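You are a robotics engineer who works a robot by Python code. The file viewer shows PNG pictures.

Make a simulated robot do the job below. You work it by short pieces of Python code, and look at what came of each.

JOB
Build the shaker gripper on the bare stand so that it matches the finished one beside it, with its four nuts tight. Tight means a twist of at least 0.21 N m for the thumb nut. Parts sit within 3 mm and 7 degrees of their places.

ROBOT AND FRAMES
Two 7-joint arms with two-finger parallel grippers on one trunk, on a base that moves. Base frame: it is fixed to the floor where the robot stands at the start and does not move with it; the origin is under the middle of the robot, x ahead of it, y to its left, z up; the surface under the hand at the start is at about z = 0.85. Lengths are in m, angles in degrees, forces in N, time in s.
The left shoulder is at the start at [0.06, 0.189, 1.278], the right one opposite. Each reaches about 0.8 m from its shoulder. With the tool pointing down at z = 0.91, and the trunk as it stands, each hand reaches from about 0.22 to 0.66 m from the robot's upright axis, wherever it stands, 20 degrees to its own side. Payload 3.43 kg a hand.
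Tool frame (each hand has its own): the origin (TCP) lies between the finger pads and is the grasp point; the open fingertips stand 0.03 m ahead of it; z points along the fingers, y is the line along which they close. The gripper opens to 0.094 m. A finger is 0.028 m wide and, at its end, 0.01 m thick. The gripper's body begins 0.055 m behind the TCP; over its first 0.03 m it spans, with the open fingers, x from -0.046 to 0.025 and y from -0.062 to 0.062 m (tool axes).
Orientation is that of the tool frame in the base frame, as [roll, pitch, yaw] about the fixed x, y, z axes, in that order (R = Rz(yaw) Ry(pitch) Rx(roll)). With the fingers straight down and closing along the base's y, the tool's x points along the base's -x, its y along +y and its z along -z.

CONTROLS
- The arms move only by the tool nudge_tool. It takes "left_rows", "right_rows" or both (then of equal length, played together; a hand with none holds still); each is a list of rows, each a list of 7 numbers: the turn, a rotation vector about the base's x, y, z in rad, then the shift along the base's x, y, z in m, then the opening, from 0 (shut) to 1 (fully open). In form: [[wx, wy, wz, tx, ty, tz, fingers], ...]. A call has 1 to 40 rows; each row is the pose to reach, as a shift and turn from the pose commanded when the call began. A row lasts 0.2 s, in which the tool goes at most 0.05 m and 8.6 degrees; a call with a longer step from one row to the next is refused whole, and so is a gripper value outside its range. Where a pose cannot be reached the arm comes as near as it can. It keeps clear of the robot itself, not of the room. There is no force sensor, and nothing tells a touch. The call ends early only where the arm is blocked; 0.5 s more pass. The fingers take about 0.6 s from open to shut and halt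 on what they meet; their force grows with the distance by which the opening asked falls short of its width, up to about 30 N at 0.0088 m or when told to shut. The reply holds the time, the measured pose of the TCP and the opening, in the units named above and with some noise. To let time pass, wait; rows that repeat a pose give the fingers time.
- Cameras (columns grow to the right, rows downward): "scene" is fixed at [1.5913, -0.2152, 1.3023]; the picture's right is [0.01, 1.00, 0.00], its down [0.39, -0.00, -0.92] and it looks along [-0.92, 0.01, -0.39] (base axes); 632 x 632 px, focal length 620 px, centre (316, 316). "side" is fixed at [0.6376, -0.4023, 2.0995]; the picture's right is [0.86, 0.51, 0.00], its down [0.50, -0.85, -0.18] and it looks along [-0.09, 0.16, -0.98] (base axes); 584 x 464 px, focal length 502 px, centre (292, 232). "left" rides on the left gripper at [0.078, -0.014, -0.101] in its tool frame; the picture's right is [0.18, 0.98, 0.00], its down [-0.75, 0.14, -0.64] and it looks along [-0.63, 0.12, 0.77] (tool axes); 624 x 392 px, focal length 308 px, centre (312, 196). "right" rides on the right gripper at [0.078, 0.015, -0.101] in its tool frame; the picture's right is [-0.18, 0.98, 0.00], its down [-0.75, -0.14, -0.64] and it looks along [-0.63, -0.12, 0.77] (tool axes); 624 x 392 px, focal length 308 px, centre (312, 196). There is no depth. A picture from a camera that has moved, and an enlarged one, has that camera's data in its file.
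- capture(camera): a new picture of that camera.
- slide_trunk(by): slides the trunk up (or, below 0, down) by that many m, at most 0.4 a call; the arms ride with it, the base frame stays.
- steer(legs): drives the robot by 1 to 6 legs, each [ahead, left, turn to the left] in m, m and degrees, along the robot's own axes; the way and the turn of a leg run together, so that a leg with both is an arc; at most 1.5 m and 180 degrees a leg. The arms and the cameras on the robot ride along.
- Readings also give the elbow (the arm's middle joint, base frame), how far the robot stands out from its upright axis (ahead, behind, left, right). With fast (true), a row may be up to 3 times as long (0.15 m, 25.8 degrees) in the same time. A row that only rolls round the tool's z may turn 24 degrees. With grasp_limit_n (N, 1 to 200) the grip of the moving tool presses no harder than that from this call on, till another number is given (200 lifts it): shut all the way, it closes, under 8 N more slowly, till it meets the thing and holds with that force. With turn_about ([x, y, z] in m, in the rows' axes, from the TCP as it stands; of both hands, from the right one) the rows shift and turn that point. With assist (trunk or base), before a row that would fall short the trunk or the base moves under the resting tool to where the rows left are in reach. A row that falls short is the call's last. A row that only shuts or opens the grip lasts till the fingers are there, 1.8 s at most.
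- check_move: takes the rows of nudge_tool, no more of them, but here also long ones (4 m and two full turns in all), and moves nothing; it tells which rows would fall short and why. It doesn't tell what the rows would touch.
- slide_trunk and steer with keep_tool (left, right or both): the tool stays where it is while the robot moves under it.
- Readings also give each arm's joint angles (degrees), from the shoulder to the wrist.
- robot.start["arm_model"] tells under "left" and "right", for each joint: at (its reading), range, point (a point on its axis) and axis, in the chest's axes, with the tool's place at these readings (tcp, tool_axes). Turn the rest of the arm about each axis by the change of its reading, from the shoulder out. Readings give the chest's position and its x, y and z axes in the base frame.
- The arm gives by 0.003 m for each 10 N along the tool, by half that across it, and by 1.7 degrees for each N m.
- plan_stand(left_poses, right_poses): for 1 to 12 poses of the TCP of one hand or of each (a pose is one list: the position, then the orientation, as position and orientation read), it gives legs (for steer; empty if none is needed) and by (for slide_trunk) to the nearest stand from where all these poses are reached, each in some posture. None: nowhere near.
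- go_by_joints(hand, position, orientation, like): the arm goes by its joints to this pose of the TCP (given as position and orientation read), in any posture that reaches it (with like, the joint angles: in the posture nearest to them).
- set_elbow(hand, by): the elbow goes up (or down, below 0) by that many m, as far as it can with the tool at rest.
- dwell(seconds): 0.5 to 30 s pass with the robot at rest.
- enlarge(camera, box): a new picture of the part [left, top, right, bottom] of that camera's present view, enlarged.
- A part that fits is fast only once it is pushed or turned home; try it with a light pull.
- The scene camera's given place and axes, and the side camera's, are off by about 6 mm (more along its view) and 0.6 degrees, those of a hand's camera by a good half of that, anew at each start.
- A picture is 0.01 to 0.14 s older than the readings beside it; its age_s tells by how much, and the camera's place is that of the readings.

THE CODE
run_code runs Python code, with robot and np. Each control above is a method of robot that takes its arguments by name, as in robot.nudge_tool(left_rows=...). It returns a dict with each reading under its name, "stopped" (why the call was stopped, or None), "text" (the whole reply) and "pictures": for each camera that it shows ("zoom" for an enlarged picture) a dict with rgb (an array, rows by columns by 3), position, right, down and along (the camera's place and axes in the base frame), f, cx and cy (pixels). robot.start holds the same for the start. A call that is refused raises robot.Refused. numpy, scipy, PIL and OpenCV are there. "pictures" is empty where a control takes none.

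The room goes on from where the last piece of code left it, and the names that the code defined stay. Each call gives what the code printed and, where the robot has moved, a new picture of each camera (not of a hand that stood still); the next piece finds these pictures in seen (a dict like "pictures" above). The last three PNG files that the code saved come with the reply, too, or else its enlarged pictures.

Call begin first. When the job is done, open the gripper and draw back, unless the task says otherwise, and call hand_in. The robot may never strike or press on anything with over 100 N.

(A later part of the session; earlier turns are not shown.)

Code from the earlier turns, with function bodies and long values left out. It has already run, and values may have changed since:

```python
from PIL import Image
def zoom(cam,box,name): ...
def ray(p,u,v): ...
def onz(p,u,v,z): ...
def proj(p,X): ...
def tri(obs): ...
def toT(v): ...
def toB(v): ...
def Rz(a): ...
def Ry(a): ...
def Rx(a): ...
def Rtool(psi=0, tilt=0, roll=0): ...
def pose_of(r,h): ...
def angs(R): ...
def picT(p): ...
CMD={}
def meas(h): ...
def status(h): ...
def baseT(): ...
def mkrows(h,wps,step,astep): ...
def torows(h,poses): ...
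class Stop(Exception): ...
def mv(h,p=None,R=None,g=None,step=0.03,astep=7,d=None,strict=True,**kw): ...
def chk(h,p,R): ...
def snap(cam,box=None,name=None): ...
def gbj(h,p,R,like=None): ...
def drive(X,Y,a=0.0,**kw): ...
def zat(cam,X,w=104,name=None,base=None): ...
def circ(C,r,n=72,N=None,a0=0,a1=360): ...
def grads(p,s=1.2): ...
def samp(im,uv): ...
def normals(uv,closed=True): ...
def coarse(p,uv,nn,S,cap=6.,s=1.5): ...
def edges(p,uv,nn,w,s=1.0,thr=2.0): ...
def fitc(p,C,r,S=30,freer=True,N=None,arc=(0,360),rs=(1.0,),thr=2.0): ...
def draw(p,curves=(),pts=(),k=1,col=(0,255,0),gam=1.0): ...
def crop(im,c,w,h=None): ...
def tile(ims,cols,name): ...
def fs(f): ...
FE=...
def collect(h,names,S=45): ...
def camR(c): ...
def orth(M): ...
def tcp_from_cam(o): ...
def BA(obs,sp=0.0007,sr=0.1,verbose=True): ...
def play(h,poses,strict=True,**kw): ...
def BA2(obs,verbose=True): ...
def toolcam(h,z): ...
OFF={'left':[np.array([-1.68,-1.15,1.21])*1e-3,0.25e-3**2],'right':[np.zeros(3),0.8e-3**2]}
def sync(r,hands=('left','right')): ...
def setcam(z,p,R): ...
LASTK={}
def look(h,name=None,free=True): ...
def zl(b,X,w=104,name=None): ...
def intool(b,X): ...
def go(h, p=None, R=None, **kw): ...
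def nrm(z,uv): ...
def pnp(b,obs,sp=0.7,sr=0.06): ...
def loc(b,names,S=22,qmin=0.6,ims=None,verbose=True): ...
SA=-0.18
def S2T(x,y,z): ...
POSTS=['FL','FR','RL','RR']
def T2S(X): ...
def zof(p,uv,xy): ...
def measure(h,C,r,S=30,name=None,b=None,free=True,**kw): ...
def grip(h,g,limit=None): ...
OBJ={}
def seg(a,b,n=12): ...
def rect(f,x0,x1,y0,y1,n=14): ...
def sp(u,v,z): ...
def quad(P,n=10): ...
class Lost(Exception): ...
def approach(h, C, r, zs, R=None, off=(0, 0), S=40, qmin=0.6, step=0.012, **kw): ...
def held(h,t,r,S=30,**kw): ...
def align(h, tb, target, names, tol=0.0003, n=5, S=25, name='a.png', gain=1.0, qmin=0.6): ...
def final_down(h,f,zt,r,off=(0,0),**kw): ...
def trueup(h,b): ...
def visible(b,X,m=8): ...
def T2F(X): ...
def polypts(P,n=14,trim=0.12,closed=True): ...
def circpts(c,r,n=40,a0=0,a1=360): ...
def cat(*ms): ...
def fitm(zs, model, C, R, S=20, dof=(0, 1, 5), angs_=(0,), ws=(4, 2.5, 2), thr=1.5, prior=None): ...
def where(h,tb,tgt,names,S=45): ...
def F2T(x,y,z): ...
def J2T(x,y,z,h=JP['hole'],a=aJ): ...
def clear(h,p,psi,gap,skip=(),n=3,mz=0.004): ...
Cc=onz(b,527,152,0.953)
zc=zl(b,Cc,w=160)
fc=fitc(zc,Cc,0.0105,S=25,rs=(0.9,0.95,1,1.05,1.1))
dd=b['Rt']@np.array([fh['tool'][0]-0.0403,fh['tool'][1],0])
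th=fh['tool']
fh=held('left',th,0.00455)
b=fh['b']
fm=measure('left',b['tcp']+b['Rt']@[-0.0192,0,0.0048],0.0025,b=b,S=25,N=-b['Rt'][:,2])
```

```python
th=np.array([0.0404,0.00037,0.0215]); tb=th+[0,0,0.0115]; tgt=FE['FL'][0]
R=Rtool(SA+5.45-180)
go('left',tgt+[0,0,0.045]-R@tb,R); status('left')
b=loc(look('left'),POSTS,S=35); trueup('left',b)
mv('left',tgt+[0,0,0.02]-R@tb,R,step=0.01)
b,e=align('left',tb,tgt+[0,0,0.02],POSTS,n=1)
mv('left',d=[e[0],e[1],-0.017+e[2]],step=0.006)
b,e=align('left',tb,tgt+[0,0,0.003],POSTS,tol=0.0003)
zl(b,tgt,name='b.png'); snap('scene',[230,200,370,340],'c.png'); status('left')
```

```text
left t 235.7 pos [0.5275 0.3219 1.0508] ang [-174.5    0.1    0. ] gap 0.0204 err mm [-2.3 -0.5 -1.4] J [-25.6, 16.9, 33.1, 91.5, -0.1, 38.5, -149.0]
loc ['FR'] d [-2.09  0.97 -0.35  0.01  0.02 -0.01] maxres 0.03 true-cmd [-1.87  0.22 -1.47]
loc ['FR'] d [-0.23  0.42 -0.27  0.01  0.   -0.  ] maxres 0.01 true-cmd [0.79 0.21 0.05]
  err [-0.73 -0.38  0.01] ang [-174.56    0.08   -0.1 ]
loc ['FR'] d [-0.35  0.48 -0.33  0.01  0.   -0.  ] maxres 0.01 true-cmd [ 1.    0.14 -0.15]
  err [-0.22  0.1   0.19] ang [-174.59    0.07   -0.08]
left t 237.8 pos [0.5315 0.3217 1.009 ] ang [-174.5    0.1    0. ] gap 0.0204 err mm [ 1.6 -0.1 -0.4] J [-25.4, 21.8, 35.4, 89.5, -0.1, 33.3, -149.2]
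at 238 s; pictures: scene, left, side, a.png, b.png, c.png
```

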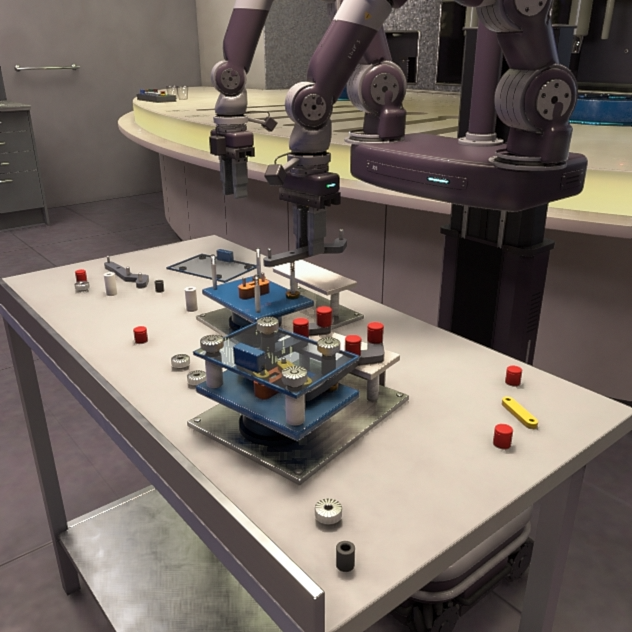

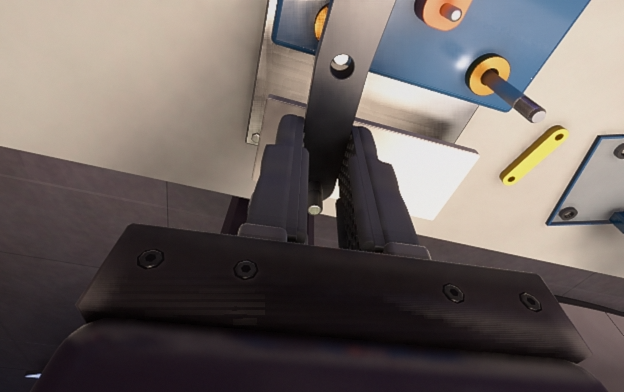

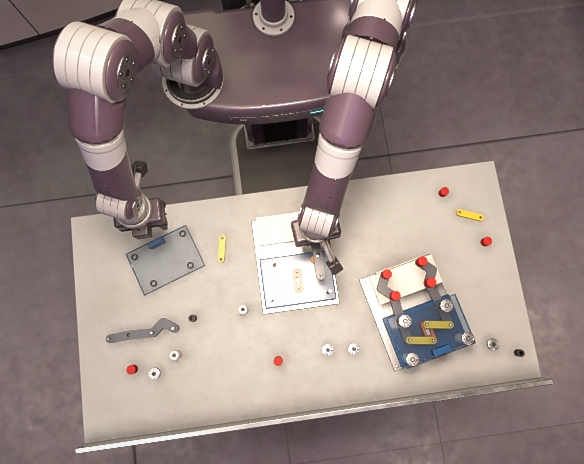

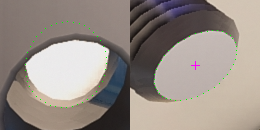

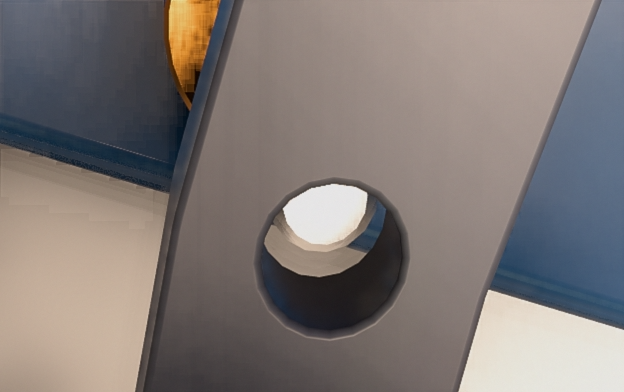

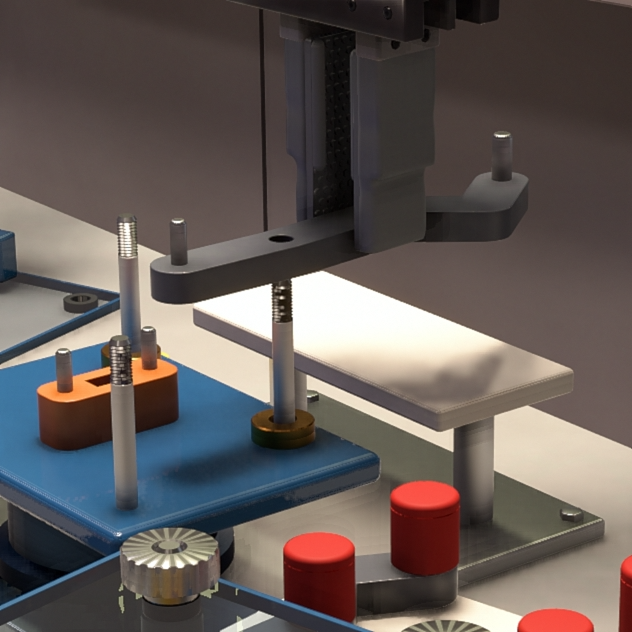

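```python
def loc2(h,specs,free=True,S=25,name='a.png',b=None):
    b=b or look(h,free=free); obs=[]; ims=[]; used=[]
    for n,arc in specs:
        X,r=FE[n]
        if not visible(b,X): continue
        z=zl(b,X); f=fitc(z,X,r,S=S,arc=arc or (0,360),freer=arc is None); ok=f['q']>0.6 and abs(f['r']/r-1)<0.05
        if ok: obs.append((X,nrm(z,f['uv']))); used.append(n)
        ims.append(crop(draw(z,[f['curve']],[f['uv']] if ok else []),f['uv'],200))
    assert obs
    b2,d,e=pnp(b,obs); b2['used']=used; print('loc2',used,np.round(d,2),np.round(np.abs(e).max(),2)); tile(ims,len(ims),name); return b2
b=loc2('left',[('FR',None),('FL',(110,270))],S=15); e=tgt+[0,0,0.003]-(b['tcp']+b['Rt']@tb); print(e*1000)
assert np.hypot(*e[:2])<0.001
mv('left',d=[e[0]*0.7,e[1]*0.7,-0.001],step=0.002)
mv('left',d=[0,0,-0.008],step=0.0015)
b=loc2('left',[('FR',None),('FL',None)],free=False,S=25); print((b['tcp']+b['Rt']@tb-tgt)*1000,angs(b['Rt']))
zl(b,tgt,name='b.png')
```

```text
loc2 ['FR', 'FL'] [-0.07  1.41  0.66 -0.01 -0.   -0.01] 0.04
[-0.4962 -0.8084 -0.8079]
loc2 ['FR'] [-0.59  0.8  -0.54  0.01  0.   -0.  ] 0.02
[ 0.7449 -1.16   -1.5423] [-174.4483   -0.4826   -0.2474]
at 240 s; pictures: scene, left, side, a.png, b.png
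```

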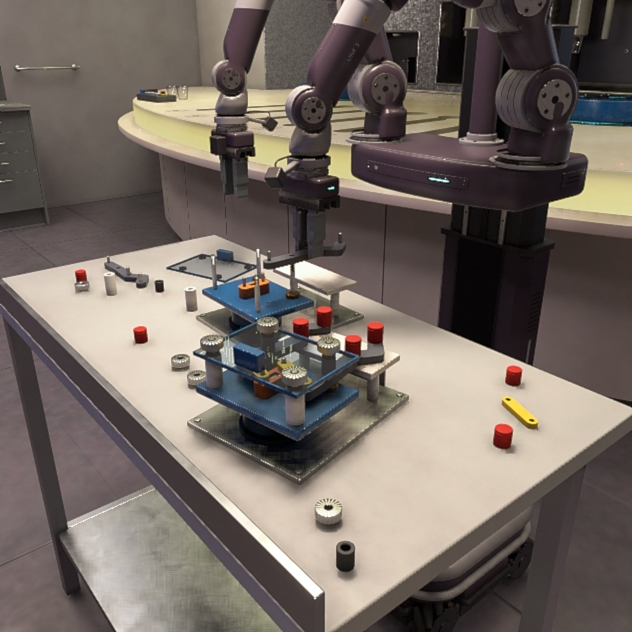

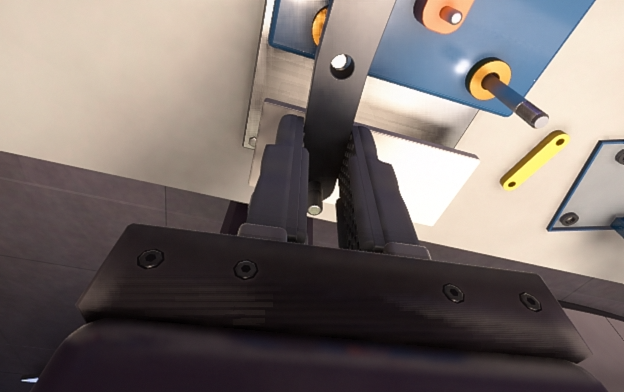

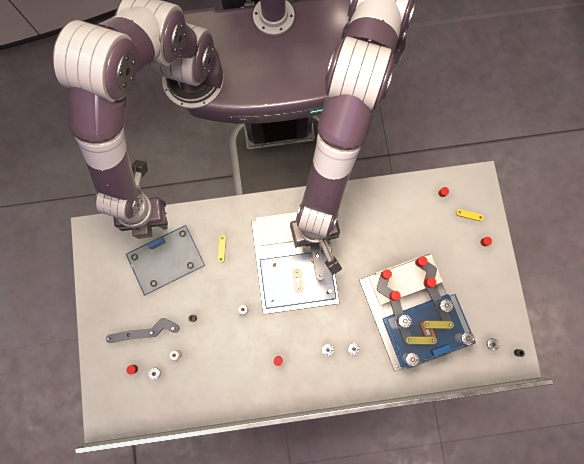

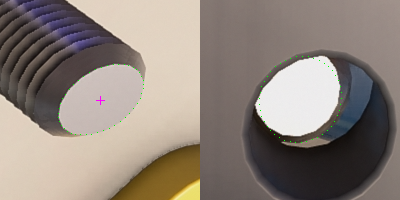

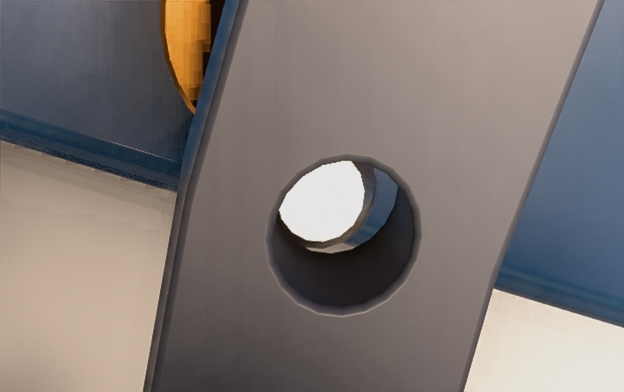

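```python
def align2(h,tb,target,specs,tol=0.0003,n=6,S=18,gain=0.7,ztol=0.0008):
    for i in range(n):
        b=loc2(h,specs,S=S if i else 30)
        e=np.asarray(target)-(b['tcp']+b['Rt']@tb); print('  err',np.round(e*1000,2),'ang',np.round(angs(b['Rt']),2),'true-cmd',np.round((b['tcp']-CMD[h][0])*1000,2))
        if (np.hypot(*e[:2])<tol and abs(e[2])<ztol) or i==n-1: break
        mv(h,d=e*[gain,gain,gain if abs(e[2])>0.0005 else 0],step=0.006)
    return b,e
mv('left',d=[0,0,0.0065],step=0.002)
b,e=align2('left',tb,tgt+[0,0,0.0012],[('FR',None),('FL',(110,270))])
fh=measure('left',b['tcp']+b['Rt']@th,0.0045,b=b,S=8)
zl(b,tgt,name='b.png')
```

```text
loc2 ['FR', 'FL'] [ 0.28  0.79  0.59 -0.01 -0.   -0.01] 0.03
  err [-1.25  0.84 -0.07] ang [-174.65    0.04   -0.14] true-cmd [ 2.37 -0.02  0.8 ]
loc2 ['FR'] [-0.25  0.36 -0.26  0.    0.   -0.  ] 0.01
  err [0.43 0.44 0.82] ang [-174.62    0.     -0.14] true-cmd [ 1.54 -0.24 -0.12]
loc2 ['FR', 'FL'] [ 0.07  0.87  0.72 -0.02 -0.   -0.05] 0.09
  err [ 0.03 -0.11 -0.72] ang [-174.62    0.08   -0.13] true-cmd [1.69 0.01 0.9 ]
meas C [570.85 325.53 986.78] r 4.55 q 0.83 rms 0.46 tool [40.31  0.47 21.5 ] by radius [40.68  0.29 20.18]
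at 242 s; pictures: scene, left, side, a.png, b.png
```

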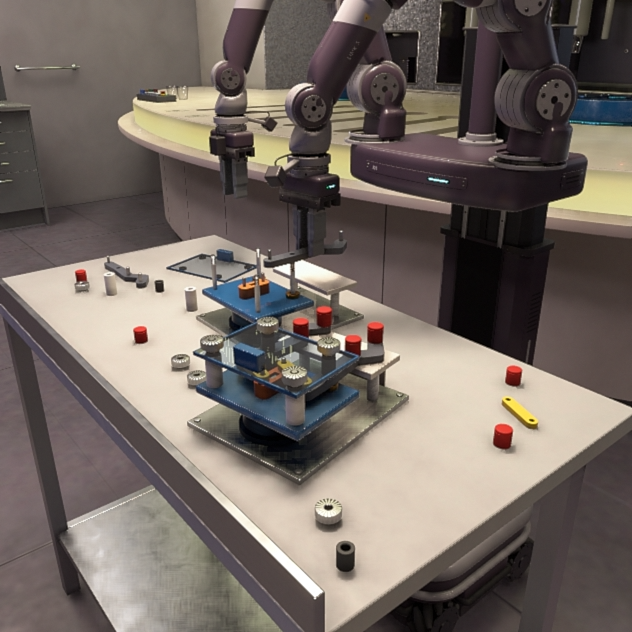

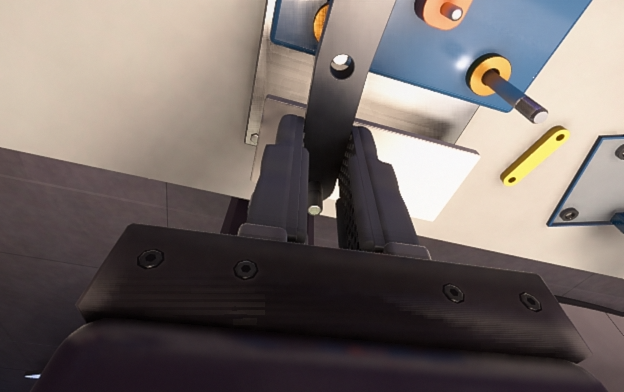

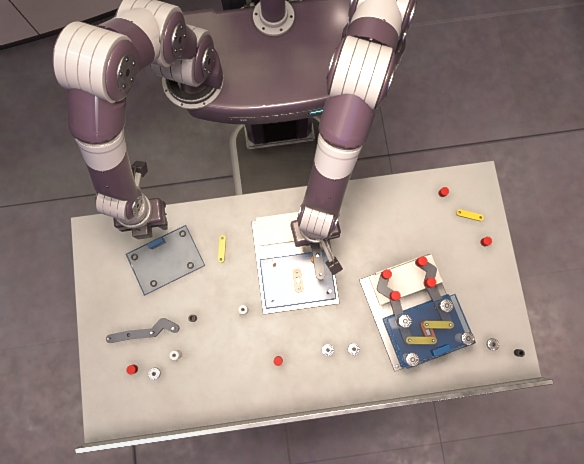

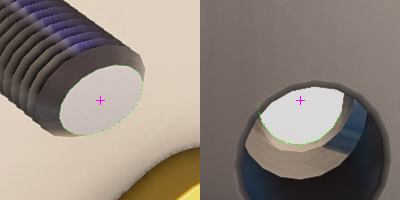

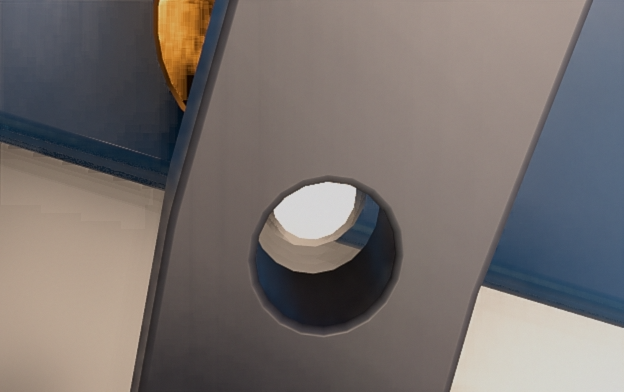

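```python
for i in range(3):
    mv('left',d=[0,0,-0.002 if i<2 else -0.004],step=0.001)
    b=loc2('left',[('FR',None),('FL',(110,270) if i<2 else None)],free=False,S=20); print((b['tcp']+b['Rt']@tb-tgt)*1000,angs(b['Rt']))
zl(b,tgt,name='b.png')
```

```text
Traceback (most recent call last):
  File "code63", line 4, in <module>
    b=loc2('left',[('FR',None),('FL',(110,270) if i<2 else None)],free=False,S=20); print((b['tcp']+b['Rt']@tb-tgt)*1000,angs(b['Rt']))
  File "code61", line 10, in loc2
    assert obs
           ^^^
AssertionError
at 242 s; pictures: scene, side, 690_zoom.png, 691_zoom.png
```

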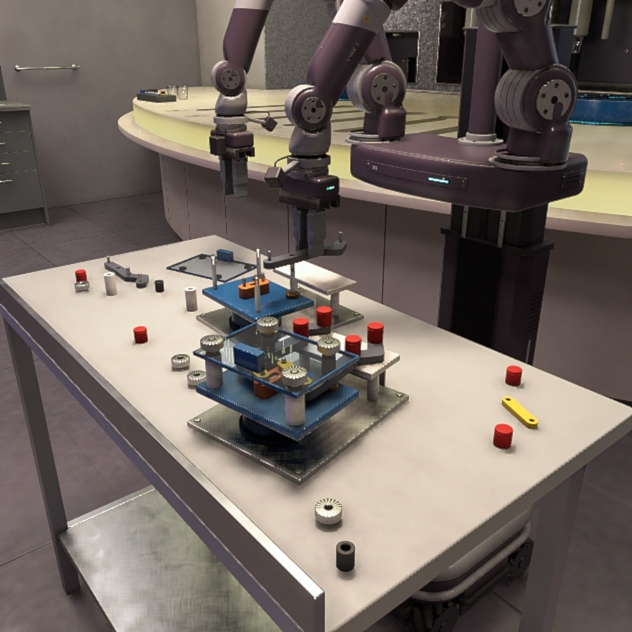

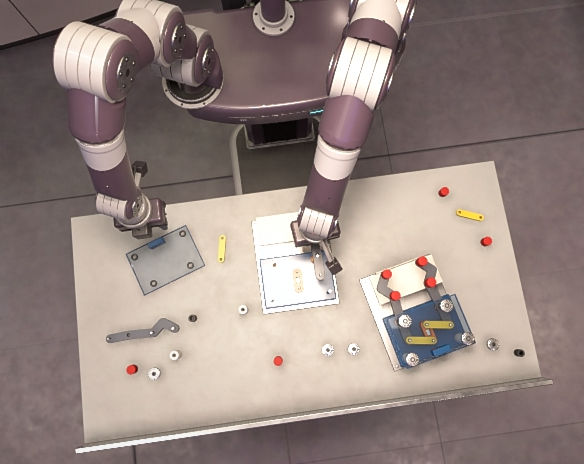

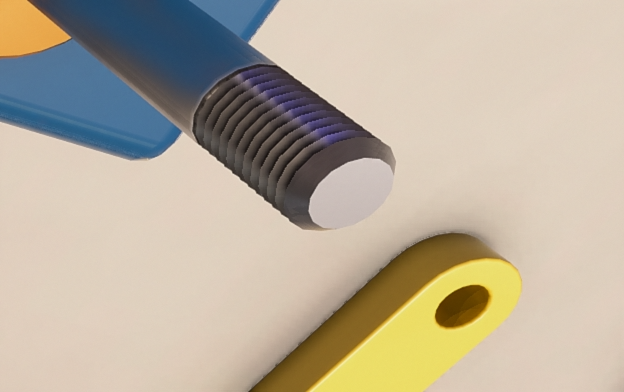

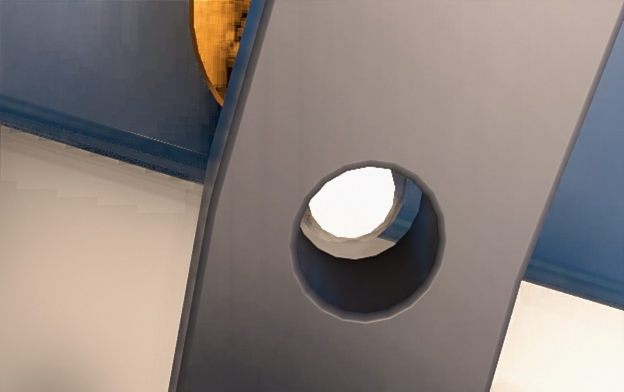

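```python
def fixoff(b):
    h=b['cam']; OFF[h]=[b['tcp']-CMD[h][0],0.15e-3**2]; LASTK[h]=tuple(np.round(CMD[h][0],4))+tuple(np.round(CMD[h][1].ravel(),3))
def loc2(h,specs,free=True,S=45,name='a.png',b=None):
    b0=b or look(h,free=free); b=b0; obs=[]; ims=[]; used=[]
    for n,arc in specs:
        X,r=FE[n][:2]
        if not visible(b,X): continue
        z=zl(b,X); f=fitc(z,X,r,S=S if not obs else min(S,25),arc=arc or (0,360),freer=arc is None); ok=f['q']>0.6 and abs(f['r']/r-1)<0.05
        if ok: obs.append((X,nrm(z,f['uv']))); used.append(n); b,d,e=pnp(b0,obs,sp=0.9)
        ims.append(crop(draw(z,[f['curve']],[f['uv']] if ok else []),f['uv'],200))
    if name and ims: tile(ims,len(ims),name)
    if not obs: raise Lost('no marks')
    b['used']=used; print('loc2',used,np.round(d,2),np.round(np.abs(e).max(),2),end=' ')
    if free and len(used)>1: fixoff(b)
    return b
b=loc2('left',[('FR',None),('FL',(110,270))],free=False); print((b['tcp']+b['Rt']@tb-tgt)*1000,angs(b['Rt']),(b['tcp']-CMD['left'][0])*1000); status('left')
```

```text
loc2 ['FR', 'FL'] [-0.82  2.78  0.05 -0.    0.   -0.03] 0.04 [ 0.3698 -0.2114 -0.1063] [-174.6393    0.0335   -0.1944] [ 2.0621 -0.3303  0.8411]
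left t 242.3 pos [0.5308 0.3197 1.0066] ang [-174.6   -0.    -0.2] gap 0.0204 err mm [ 1.8 -2.5  1.2] J [-25.5, 22.4, 35.6, 89.3, -0.1, 32.7, -149.1]
at 242 s; pictures: a.png
```

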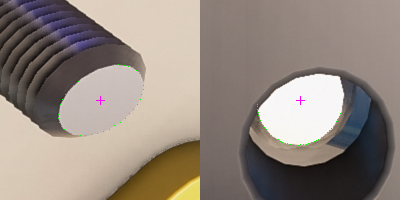

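```python
z=zl(b,tgt); Cb=b['tcp']+b['Rt']@(th+[0,0,0.011])
fb=fitc(z,Cb,0.00447,S=10,arc=(130,260),freer=False); print(fs(fb),intool(b,fb['C'])*1000,(fb['C']-tgt)*1000)
Image.fromarray(crop(draw(z,[fb['curve']],[fb['uv'],proj(z,tgt)],k=2),fb['uv']*2,400)).save('c.png')
mv('left',d=[-0.0004,0.0004,-0.002],step=0.001)
b=loc2('left',[('FR',None),('FL',(110,270))],free=False); print((b['tcp']+b['Rt']@tb-tgt)*1000,angs(b['Rt']),(b['tcp']-CMD['left'][0])*1000)
mv('left',d=[0,0,-0.003],step=0.001)
b=loc2('left',[('FR',None),('FL',(110,270))],free=False); print((b['tcp']+b['Rt']@tb-tgt)*1000,angs(b['Rt']),(b['tcp']-CMD['left'][0])*1000)
```

```text
C [571.23 325.25 973.76] r 4.47 q 0.96 rms 0.25 [40.3106  0.4594 32.4997] [ 0.2896 -0.3105  0.3937]
loc2 ['FR', 'FL'] [-0.47  1.41  0.94 -0.02 -0.   -0.05] 0.08 [-0.4586  0.4334 -2.2133] [-174.6459   -0.0068   -0.0858] [ 1.6043 -0.0208  0.7051]
loc2 ['FR', 'FL'] [ 0.02  1.72 -0.17  0.02  0.    0.06] 0.07 [-0.1232  0.8417 -4.5437] [-174.7668    0.0502   -0.0469] [1.9632 0.4979 1.4146]
at 244 s; pictures: scene, left, side, c.png, a.png
```

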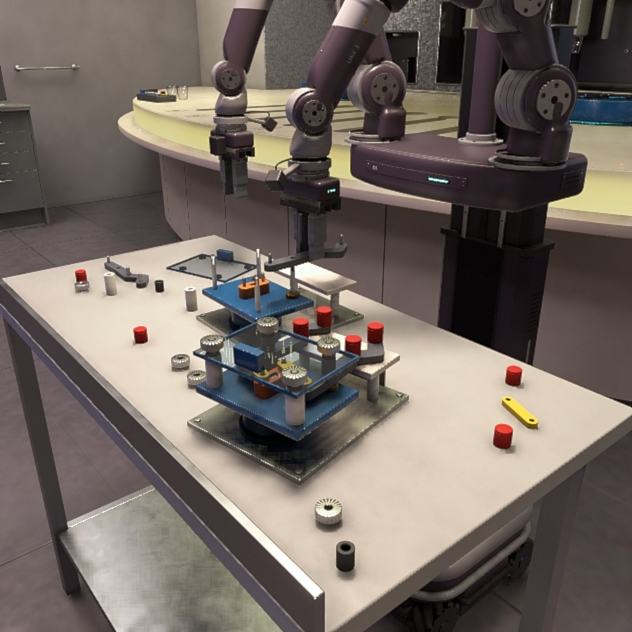

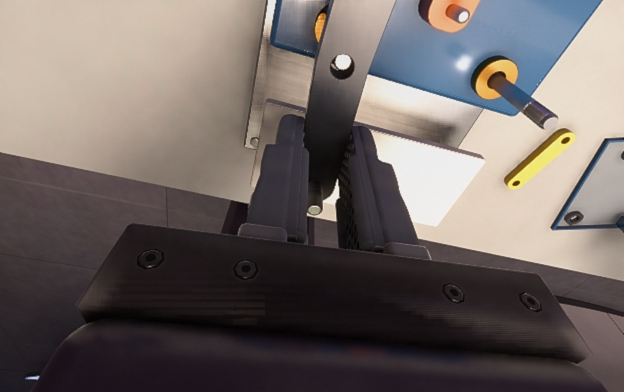

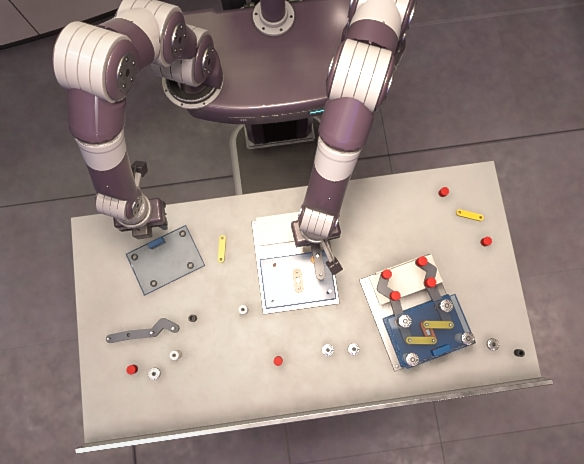

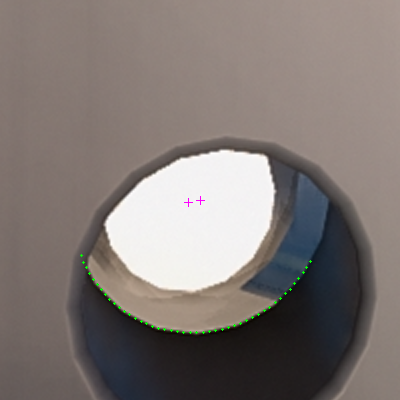

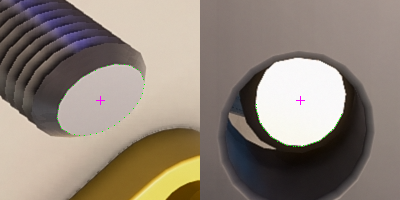

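```python
def feed(h,tb,tgt,zend,specs,steps,lag0=None,maxlag=0.0022,gain=0.6,rate=0.002):
    # lower point tb along the axis through tgt to height zend; specs(zrel) -> marks
    b=loc2(h,specs,free=False,name=None); p=b['tcp']+b['Rt']@tb
    lag0=(b['tcp']-CMD[h][0])[2] if lag0 is None else lag0
    for s in steps:
        dz=max(-s,zend-p[2]); e=(tgt-p)[:2]*gain; e=np.clip(e,-0.0008,0.0008)
        mv(h,d=[e[0],e[1],dz],step=rate)
        b=loc2(h,specs,free=False); p=b['tcp']+b['Rt']@tb; lag=(b['tcp']-CMD[h][0])[2]-lag0
        print('rel',np.round((p-tgt)*1000,2),'z %.1f lag %.1f'%(p[2]*1000,lag*1000),np.round(angs(b['Rt']),2))
        if lag>maxlag: print('LAG'); break
        if p[2]<zend+0.0008: break
    return b,p
b,p=feed('left',tb,tgt,0.921,[('FR',None),('FL',None)],[0.009,0.006,0.01,0.014,0.012],lag0=0.001)
snap('scene',[230,220,370,360],'c.png')
```

```text
loc2 ['FR', 'FL'] [-0.05  1.68 -0.18  0.02  0.    0.09] 0.1 loc2 ['FR', 'FL'] [-0.76  1.14 -0.07  0.    0.   -0.  ] 0.01 rel [  0.77  -0.06 -14.12] z 959.2 lag -0.2 [-174.59    0.01   -0.08]
loc2 ['FR', 'FL'] [-1.49  1.13  0.53  0.01 -0.    0.03] 0.04 rel [ -0.15   0.56 -21.08] z 952.3 lag -1.1 [-174.6    0.1   -0.1]
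loc2 ['FR', 'FL'] [-0.95  1.83 -0.2   0.01  0.    0.03] 0.03 rel [  0.19   0.16 -29.39] z 944.0 lag 0.6 [-174.6     0.03   -0.09]
loc2 ['FR', 'FL'] [-0.6   1.28 -0.23 -0.01  0.   -0.03] 0.04 rel [  0.01  -0.36 -44.15] z 929.2 lag -0.2 [-174.59    0.09   -0.12]
loc2 ['FL'] [-0.32  1.55 -0.19 -0.    0.    0.  ] 0.01 rel [ -0.57  -0.18 -53.49] z 919.9 lag -1.3 [-174.6     0.12   -0.13]
at 251 s; pictures: scene, left, side, a.png, c.png
```

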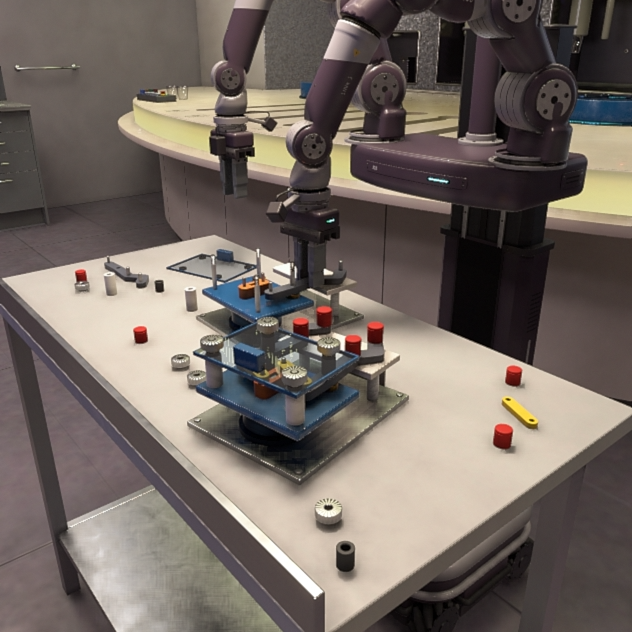

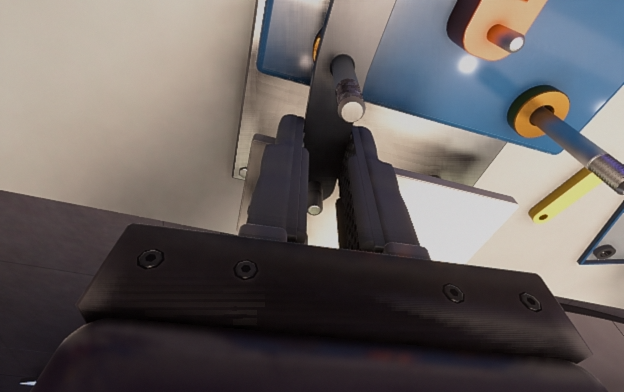

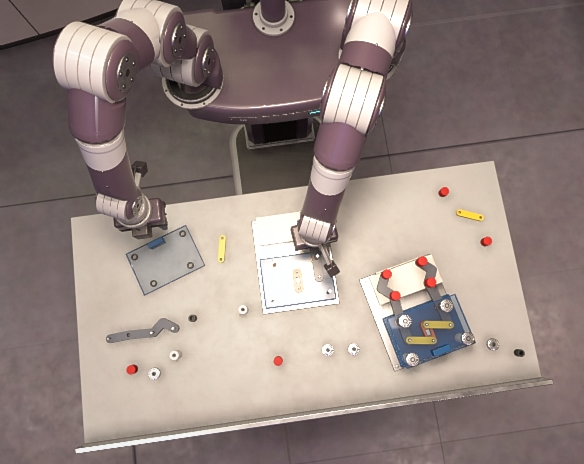

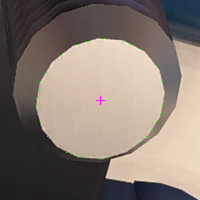

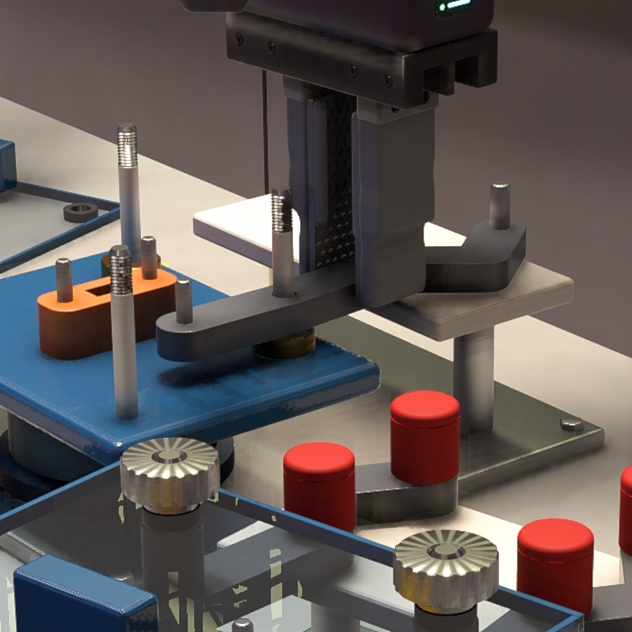

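```python
mv('left',d=[0.0003,0,-0.002],step=0.001)
b=loc2('left',[('FL',None)],free=False); print((b['tcp']+b['Rt']@tb-tgt)*1000,angs(b['Rt']))
grip('left',0.32); mv('left',d=[0,0,0.03],step=0.006); mv('left',d=[0,0,0.06],step=0.02)
OBJ.pop('jaw1'); 
def jawobj(s): return ([S2T(x,s*y,0)[:2] for x,y in [(45,50),(30,50),(15,50),(0,50),(-15,48.5),(-30,47),(-45,45.5),(-58.7,44.2),(-72,55),(-85,66),(-98,55),(-111,44)]],0.0105,0.931)
OBJ['jawL']=jawobj(1); OBJ['pinsL']=([S2T(x,y,0)[:2] for x,y in[(45,50),(-58.7,44.2),(-111,44)]],0.004,0.948)
mv('left',S2T(20,25,1.04),Rtool(0),g=1.0)
b=loc2('left',[(n,None) for n in POSTS]); print()
ims=[]
for n,(x,y) in dict(cn=(26,0),cf=(64,0),jl=(45,50)).items():
    f=measure('left',S2T(x,y,0.946),0.0019,b=b,S=25,rs=(0.85,0.92,1,1.08,1.16)); print(n,T2S(f['C'])); ims.append(crop(f['im'],(196,196),200))
tile(ims,3,'b.png')
```

```text
loc2 ['FL'] [-1.69  0.97  0.34 -0.   -0.    0.  ] 0.01 [ -0.3022  -0.3995 -54.3394] [-174.6267    0.0657   -0.1169]
gap 0.0303
loc2 ['FL', 'FR', 'RL'] [-0.07 -0.09  0.79 -0.02  0.02  0.03] 0.08 
meas C [596.6  275.46 946.  ] r 2.01 q 0.94 rms 0.31 tool [ -4.04 -24.15  95.55] by radius [  0.45 -23.73  84.36]
cn [ 25.8099  -0.0141 946.    ]
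meas C [634.5 275.4 946. ] r 2.11 q 0.94 rms 0.35 tool [-41.94 -24.37  95.48] by radius [-30.21 -23.61  75.71]
cf [ 63.716    0.0387 946.    ]
meas C [616.08 324.78 946.  ] r 2.01 q 0.93 rms 0.27 tool [-23.72  25.08  95.47] by radius [-18.38  22.82  84.81]
jl [ 45.1407  49.3588 946.    ]
at 261 s; pictures: scene, left, side, a.png, b.png
```

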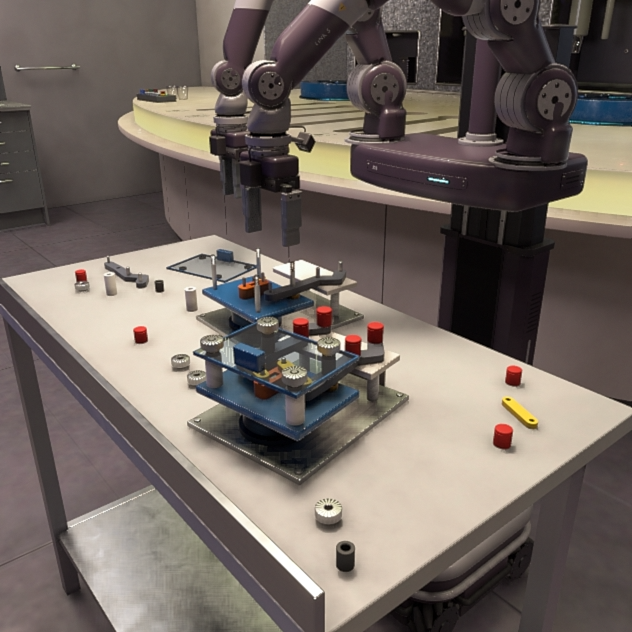

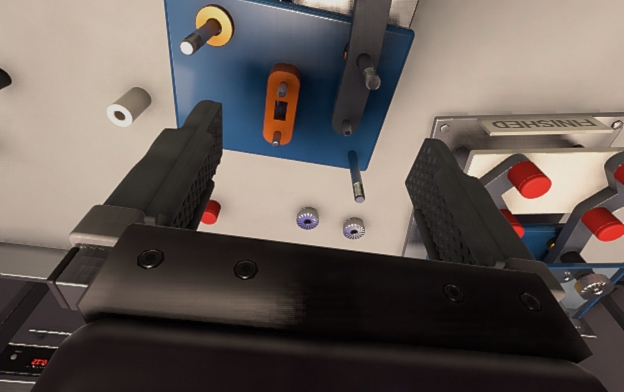

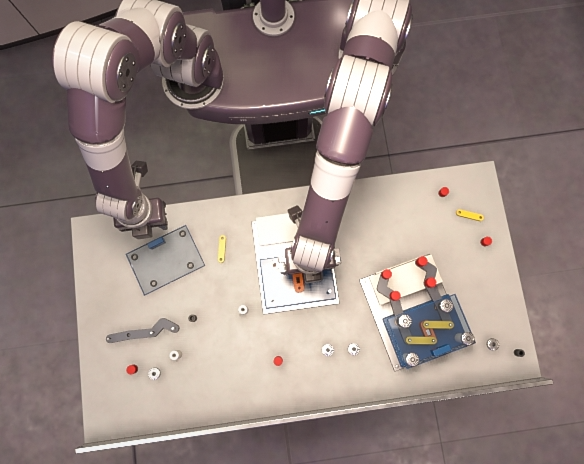

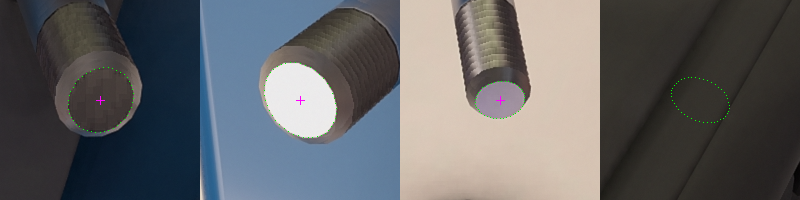

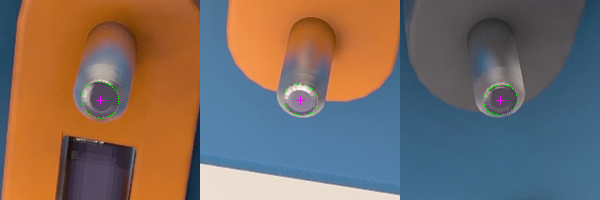

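```python
P=np.array(OBJ['link2'][0]); c=P.mean(0); d=P[-1]-P[0]; aL=np.degrees(np.arctan2(d[1],d[0])); print(c,aL)
for psi in (aL,aL-180): print(psi,clear('left',np.r_[c,0.8825],psi,0.03,['link2']))
mv('left',np.r_[c,1.04],Rtool(aL),g=0.32); go('left',np.r_[c,0.95]); status('left')
b=look('left'); L1=zl(b,np.r_[c,0.859],w=200,name='a.png')
```

```text
[0.5078 0.732 ] 67.41351211212411
67.41351211212411 [(31.7, 'red2', 'fin-'), (35.9, 'red2', 'tip-'), (52.5, 'red1', 'fin+')]
-112.58648788787589 [(31.7, 'red2', 'fin+'), (35.9, 'red2', 'tip+'), (52.5, 'red1', 'fin-')]
left t 266.7 pos [0.5079 0.7325 0.9493] ang [67.6 -0.  -0.1] gap 0.0298 err mm [ 1.9 -0.3  0.8] J [36.5, 33.5, 35.5, 82.3, 0.2, 28.7, 30.7]
at 267 s; pictures: scene, left, side, a.png
```

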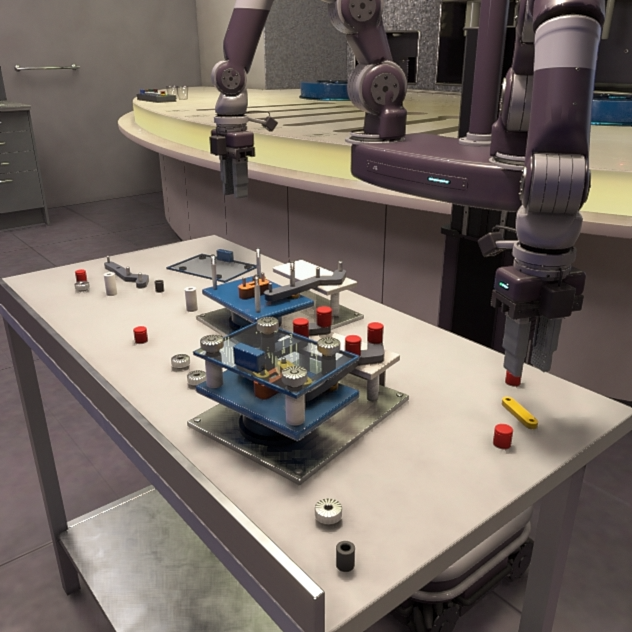

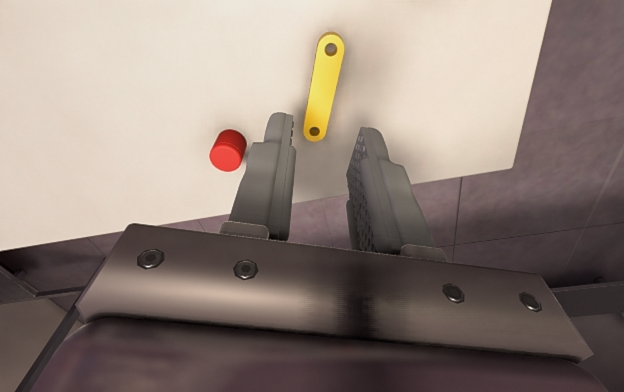

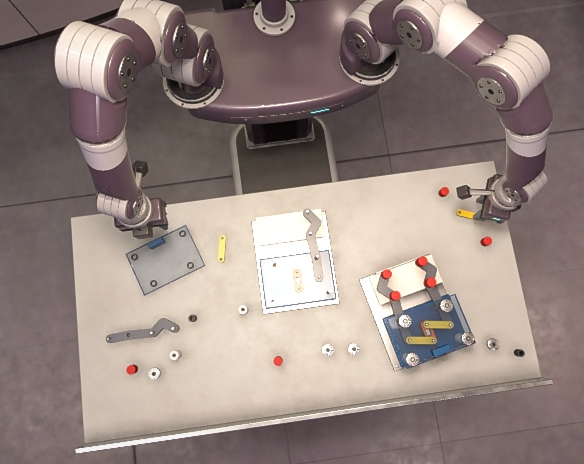

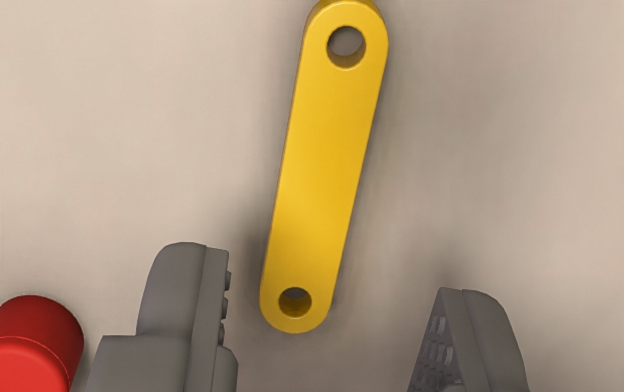

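```python
def twoholes(h,A,B,r,S=25,**kw):
    b=look(h); fa=measure(h,A,r,b=b,S=S,**kw); fb=measure(h,B,r,b=b,S=S,**kw); d=fb['C']-fa['C']
    print('len %.2f heading %.2f'%(np.linalg.norm(d)*1000,np.degrees(np.arctan2(d[1],d[0])))); tile([crop(fa['im'],(196,196),240),crop(fb['im'],(196,196),240)],2,'a.png'); return fa,fb
fa,fb=twoholes('left',onz(L1,346,47,0.8585),onz(L1,295,303,0.8585),0.0037,S=8,rs=(0.9,0.95,1,1.05,1.1))
print('width',np.linalg.norm(onz(L1,283,165,0.8585)-onz(L1,362,179,0.8585)))
print('thick',zof(L1,(296,288),fb['C'][:2]), )
cL=(fa['C']+fb['C'])/2; d=fb['C']-fa['C']; aL=np.degrees(np.arctan2(d[1],d[0]))
go('left',np.r_[cL[:2],0.905],Rtool(aL),step=0.012)
fa,fb=twoholes('left',fa['C'],fb['C'],fa['r'])
zl(fa['b'],fa['C'],name='b.png')
```

```text
meas C [495.83 705.6  858.5 ] r 3.64 q 0.99 rms 0.31 tool [29.01  1.38 91.39] by radius [28.2   1.7  94.79]
meas C [516.28 755.25 858.5 ] r 3.71 q 0.98 rms 0.33 tool [-24.69   1.4   91.37] by radius [-24.29   1.33  90.6 ]
len 53.70 heading 67.61
width 0.01633314480619747
thick [0.5161 0.7553 0.8516]
meas C [495.64 705.79 858.5 ] r 3.67 q 0.99 rms 0.28 tool [26.85  0.33 46.35] by radius [27.29  0.17 44.99]
meas C [516.22 755.99 858.5 ] r 3.79 q 0.77 rms 0.44 tool [-27.4    0.48  46.26] by radius [-23.2   -0.23  40.2 ]
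len 54.25 heading 67.71
at 268 s; pictures: scene, left, side, a.png, b.png
```

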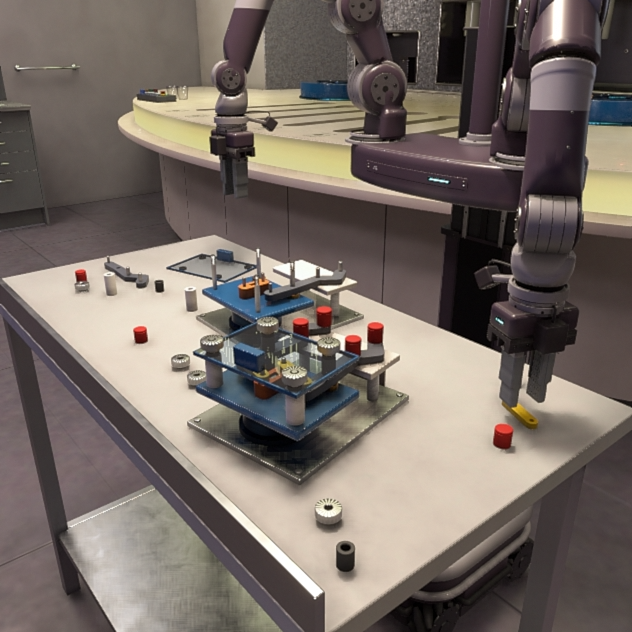

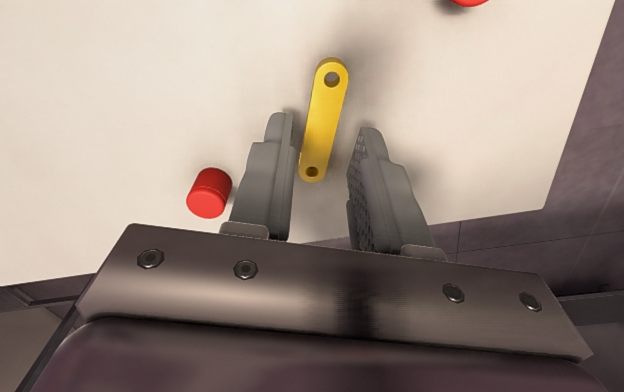

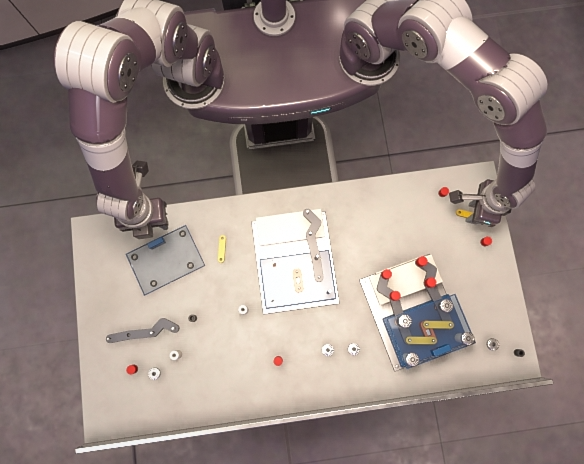

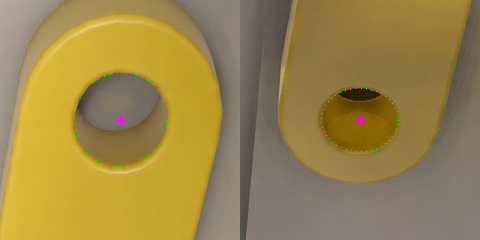

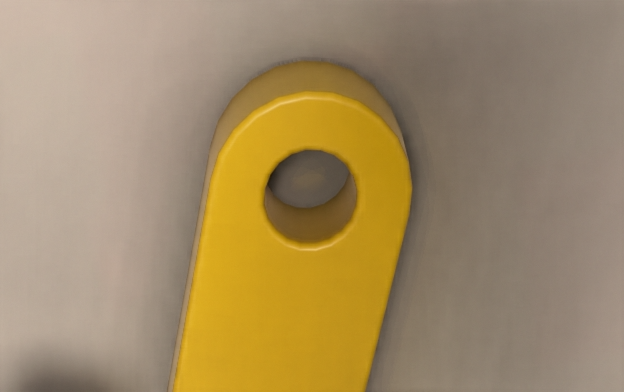

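```python
b=fa['b']; dd=b['Rt']@np.array([fa['tool'][0]-0.02675,fa['tool'][1],0])
mv('left',d=[dd[0],dd[1],-(fa['tool'][2]-0.0243)],step=0.005)
fa=measure('left',fa['C'],0.00365); assert fa['q']>0.6
grip('left',0.0,limit=20)
fa=measure('left',fa['C'],0.00365,free=False); ta=fa['tool']
mv('left',d=[0,0,0.02],step=0.007); mv('left',d=[0,0,0.14],step=0.025)
fa=held('left',ta,0.00365); b=fa['b']
def fitbottom(h,t,depth,r,b=None):
    b=b or look(h); Cb=b['tcp']+b['Rt']@(t+[0,0,depth]); z=zl(b,Cb); v=Cb-b['position']; a=np.degrees(np.arctan2(v[1],v[0]))
    f=fitc(z,Cb,r,S=8,arc=(a-50,a+50),freer=False); print('bottom',fs(f),intool(b,f['C'])*1000); f['im']=crop(draw(z,[f['curve']],[f['uv']],gam=0.7),f['uv'],392); f['tool']=intool(b,f['C']); return f
fb_=fitbottom('left',fa['tool'],0.007,0.00362,b)
tile([fa['im'],fb_['im']],2,'a.png'); zl(b,b['tcp']+b['Rt']@[0.005,0,0.024],w=260,name='b.png')
```

```text
meas C [496.03 706.07 858.5 ] r 3.67 q 0.98 rms 0.33 tool [26.49 -0.11 23.8 ] by radius [26.79 -0.21 23.02]
gap 0.0152
meas C [495.84 705.34 858.5 ] r 3.65 q 0.97 rms 0.35 tool [27.68  0.68 23.21] by radius [27.66  0.68 23.26]
meas C [ 494.94  705.2  1019.64] r 3.64 q 1.00 rms 0.24 tool [27.67  0.62 23.21] by radius [27.58  0.66 23.45]
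bottom C [ 494.9   704.76 1012.64] r 3.62 q 1.00 rms 0.23 [28.0703  0.4865 30.2133]
at 273 s; pictures: scene, left, side, a.png, b.png
```

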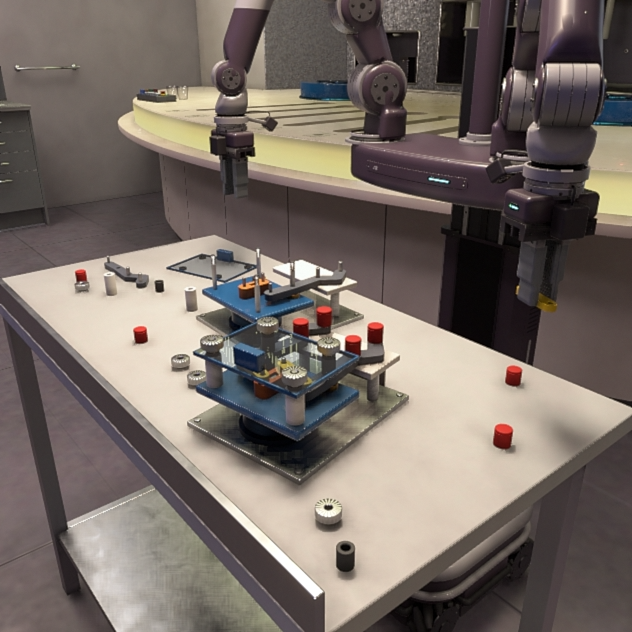

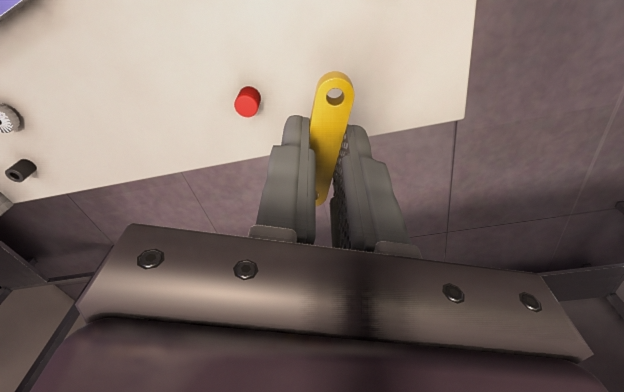

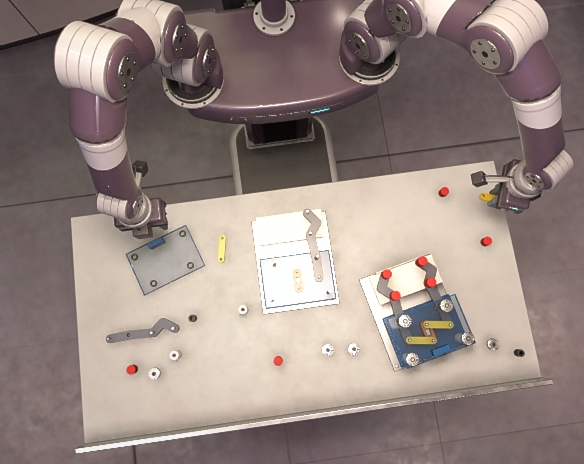

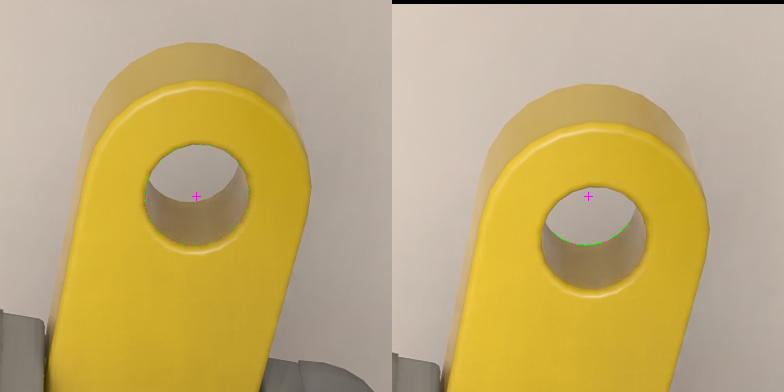

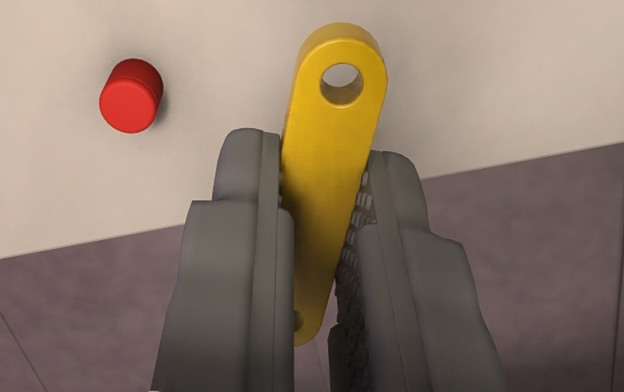

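```python
tA=np.array([0.02785,0.00055,0.0307]); tB=tA+[-0.0535,-0.00015,0]; tb=(tA+tB)/2
PIN={'cn':S2T(25.81,-0.01,0.946),'cf':S2T(63.72,0.04,0.946),'jl':S2T(45.14,49.36,0.946)}
d=PIN['jl']-PIN['cn']; psi=np.degrees(np.arctan2(d[1],d[0]))-0.15; R=Rtool(psi); tgt=(PIN['jl']+PIN['cn'])/2
go('left',tgt+[0,0,0.075]-R@tb+R@[0.02,0.025,0],R); status('left')
b=loc2('left',[(n,None) for n in ['RL','FL','RR','FR']]); trueup('left',b); print()
ims=[]
for n in PIN:
    f=measure('left',PIN[n],0.00202,b=b,S=12); print(n,T2S(f['C'])); ims.append(crop(f['im'],(196,196),200))
tile(ims,3,'b.png')
```

```text
left t 277.2 pos [0.5788 0.291  1.0516] ang [68.1  0.1 -0.1] gap 0.0152 err mm [ 4.2 -1.4  1.2] J [-26.3, 28.5, 26.4, 79.4, 0.0, 45.4, 94.3]
loc2 ['RL'] [ 1.27 -0.14  0.44  0.   -0.01 -0.01] 0.02 
meas C [596.23 275.43 946.  ] r 2.01 q 0.88 rms 0.15 tool [  8.15 -21.96 106.01] by radius [  7.77 -21.99 107.17]
cn [ 25.4404  -0.0518 946.    ]
meas C [634.36 274.94 946.  ] r 1.85 q 0.81 rms 0.44 tool [ -5.66 -57.52 106.1 ] by radius [-12.83 -61.15 124.58]
cf [ 63.5787  -0.4183 946.    ]
meas C [616.36 325.04 946.  ] r 1.89 q 0.54 rms 0.42 tool [-45.39 -22.09 106.05] by radius [-53.85 -22.47 120.64]
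jl [ 45.4159  49.6209 946.    ]
at 277 s; pictures: scene, left, side, a.png, b.png
```

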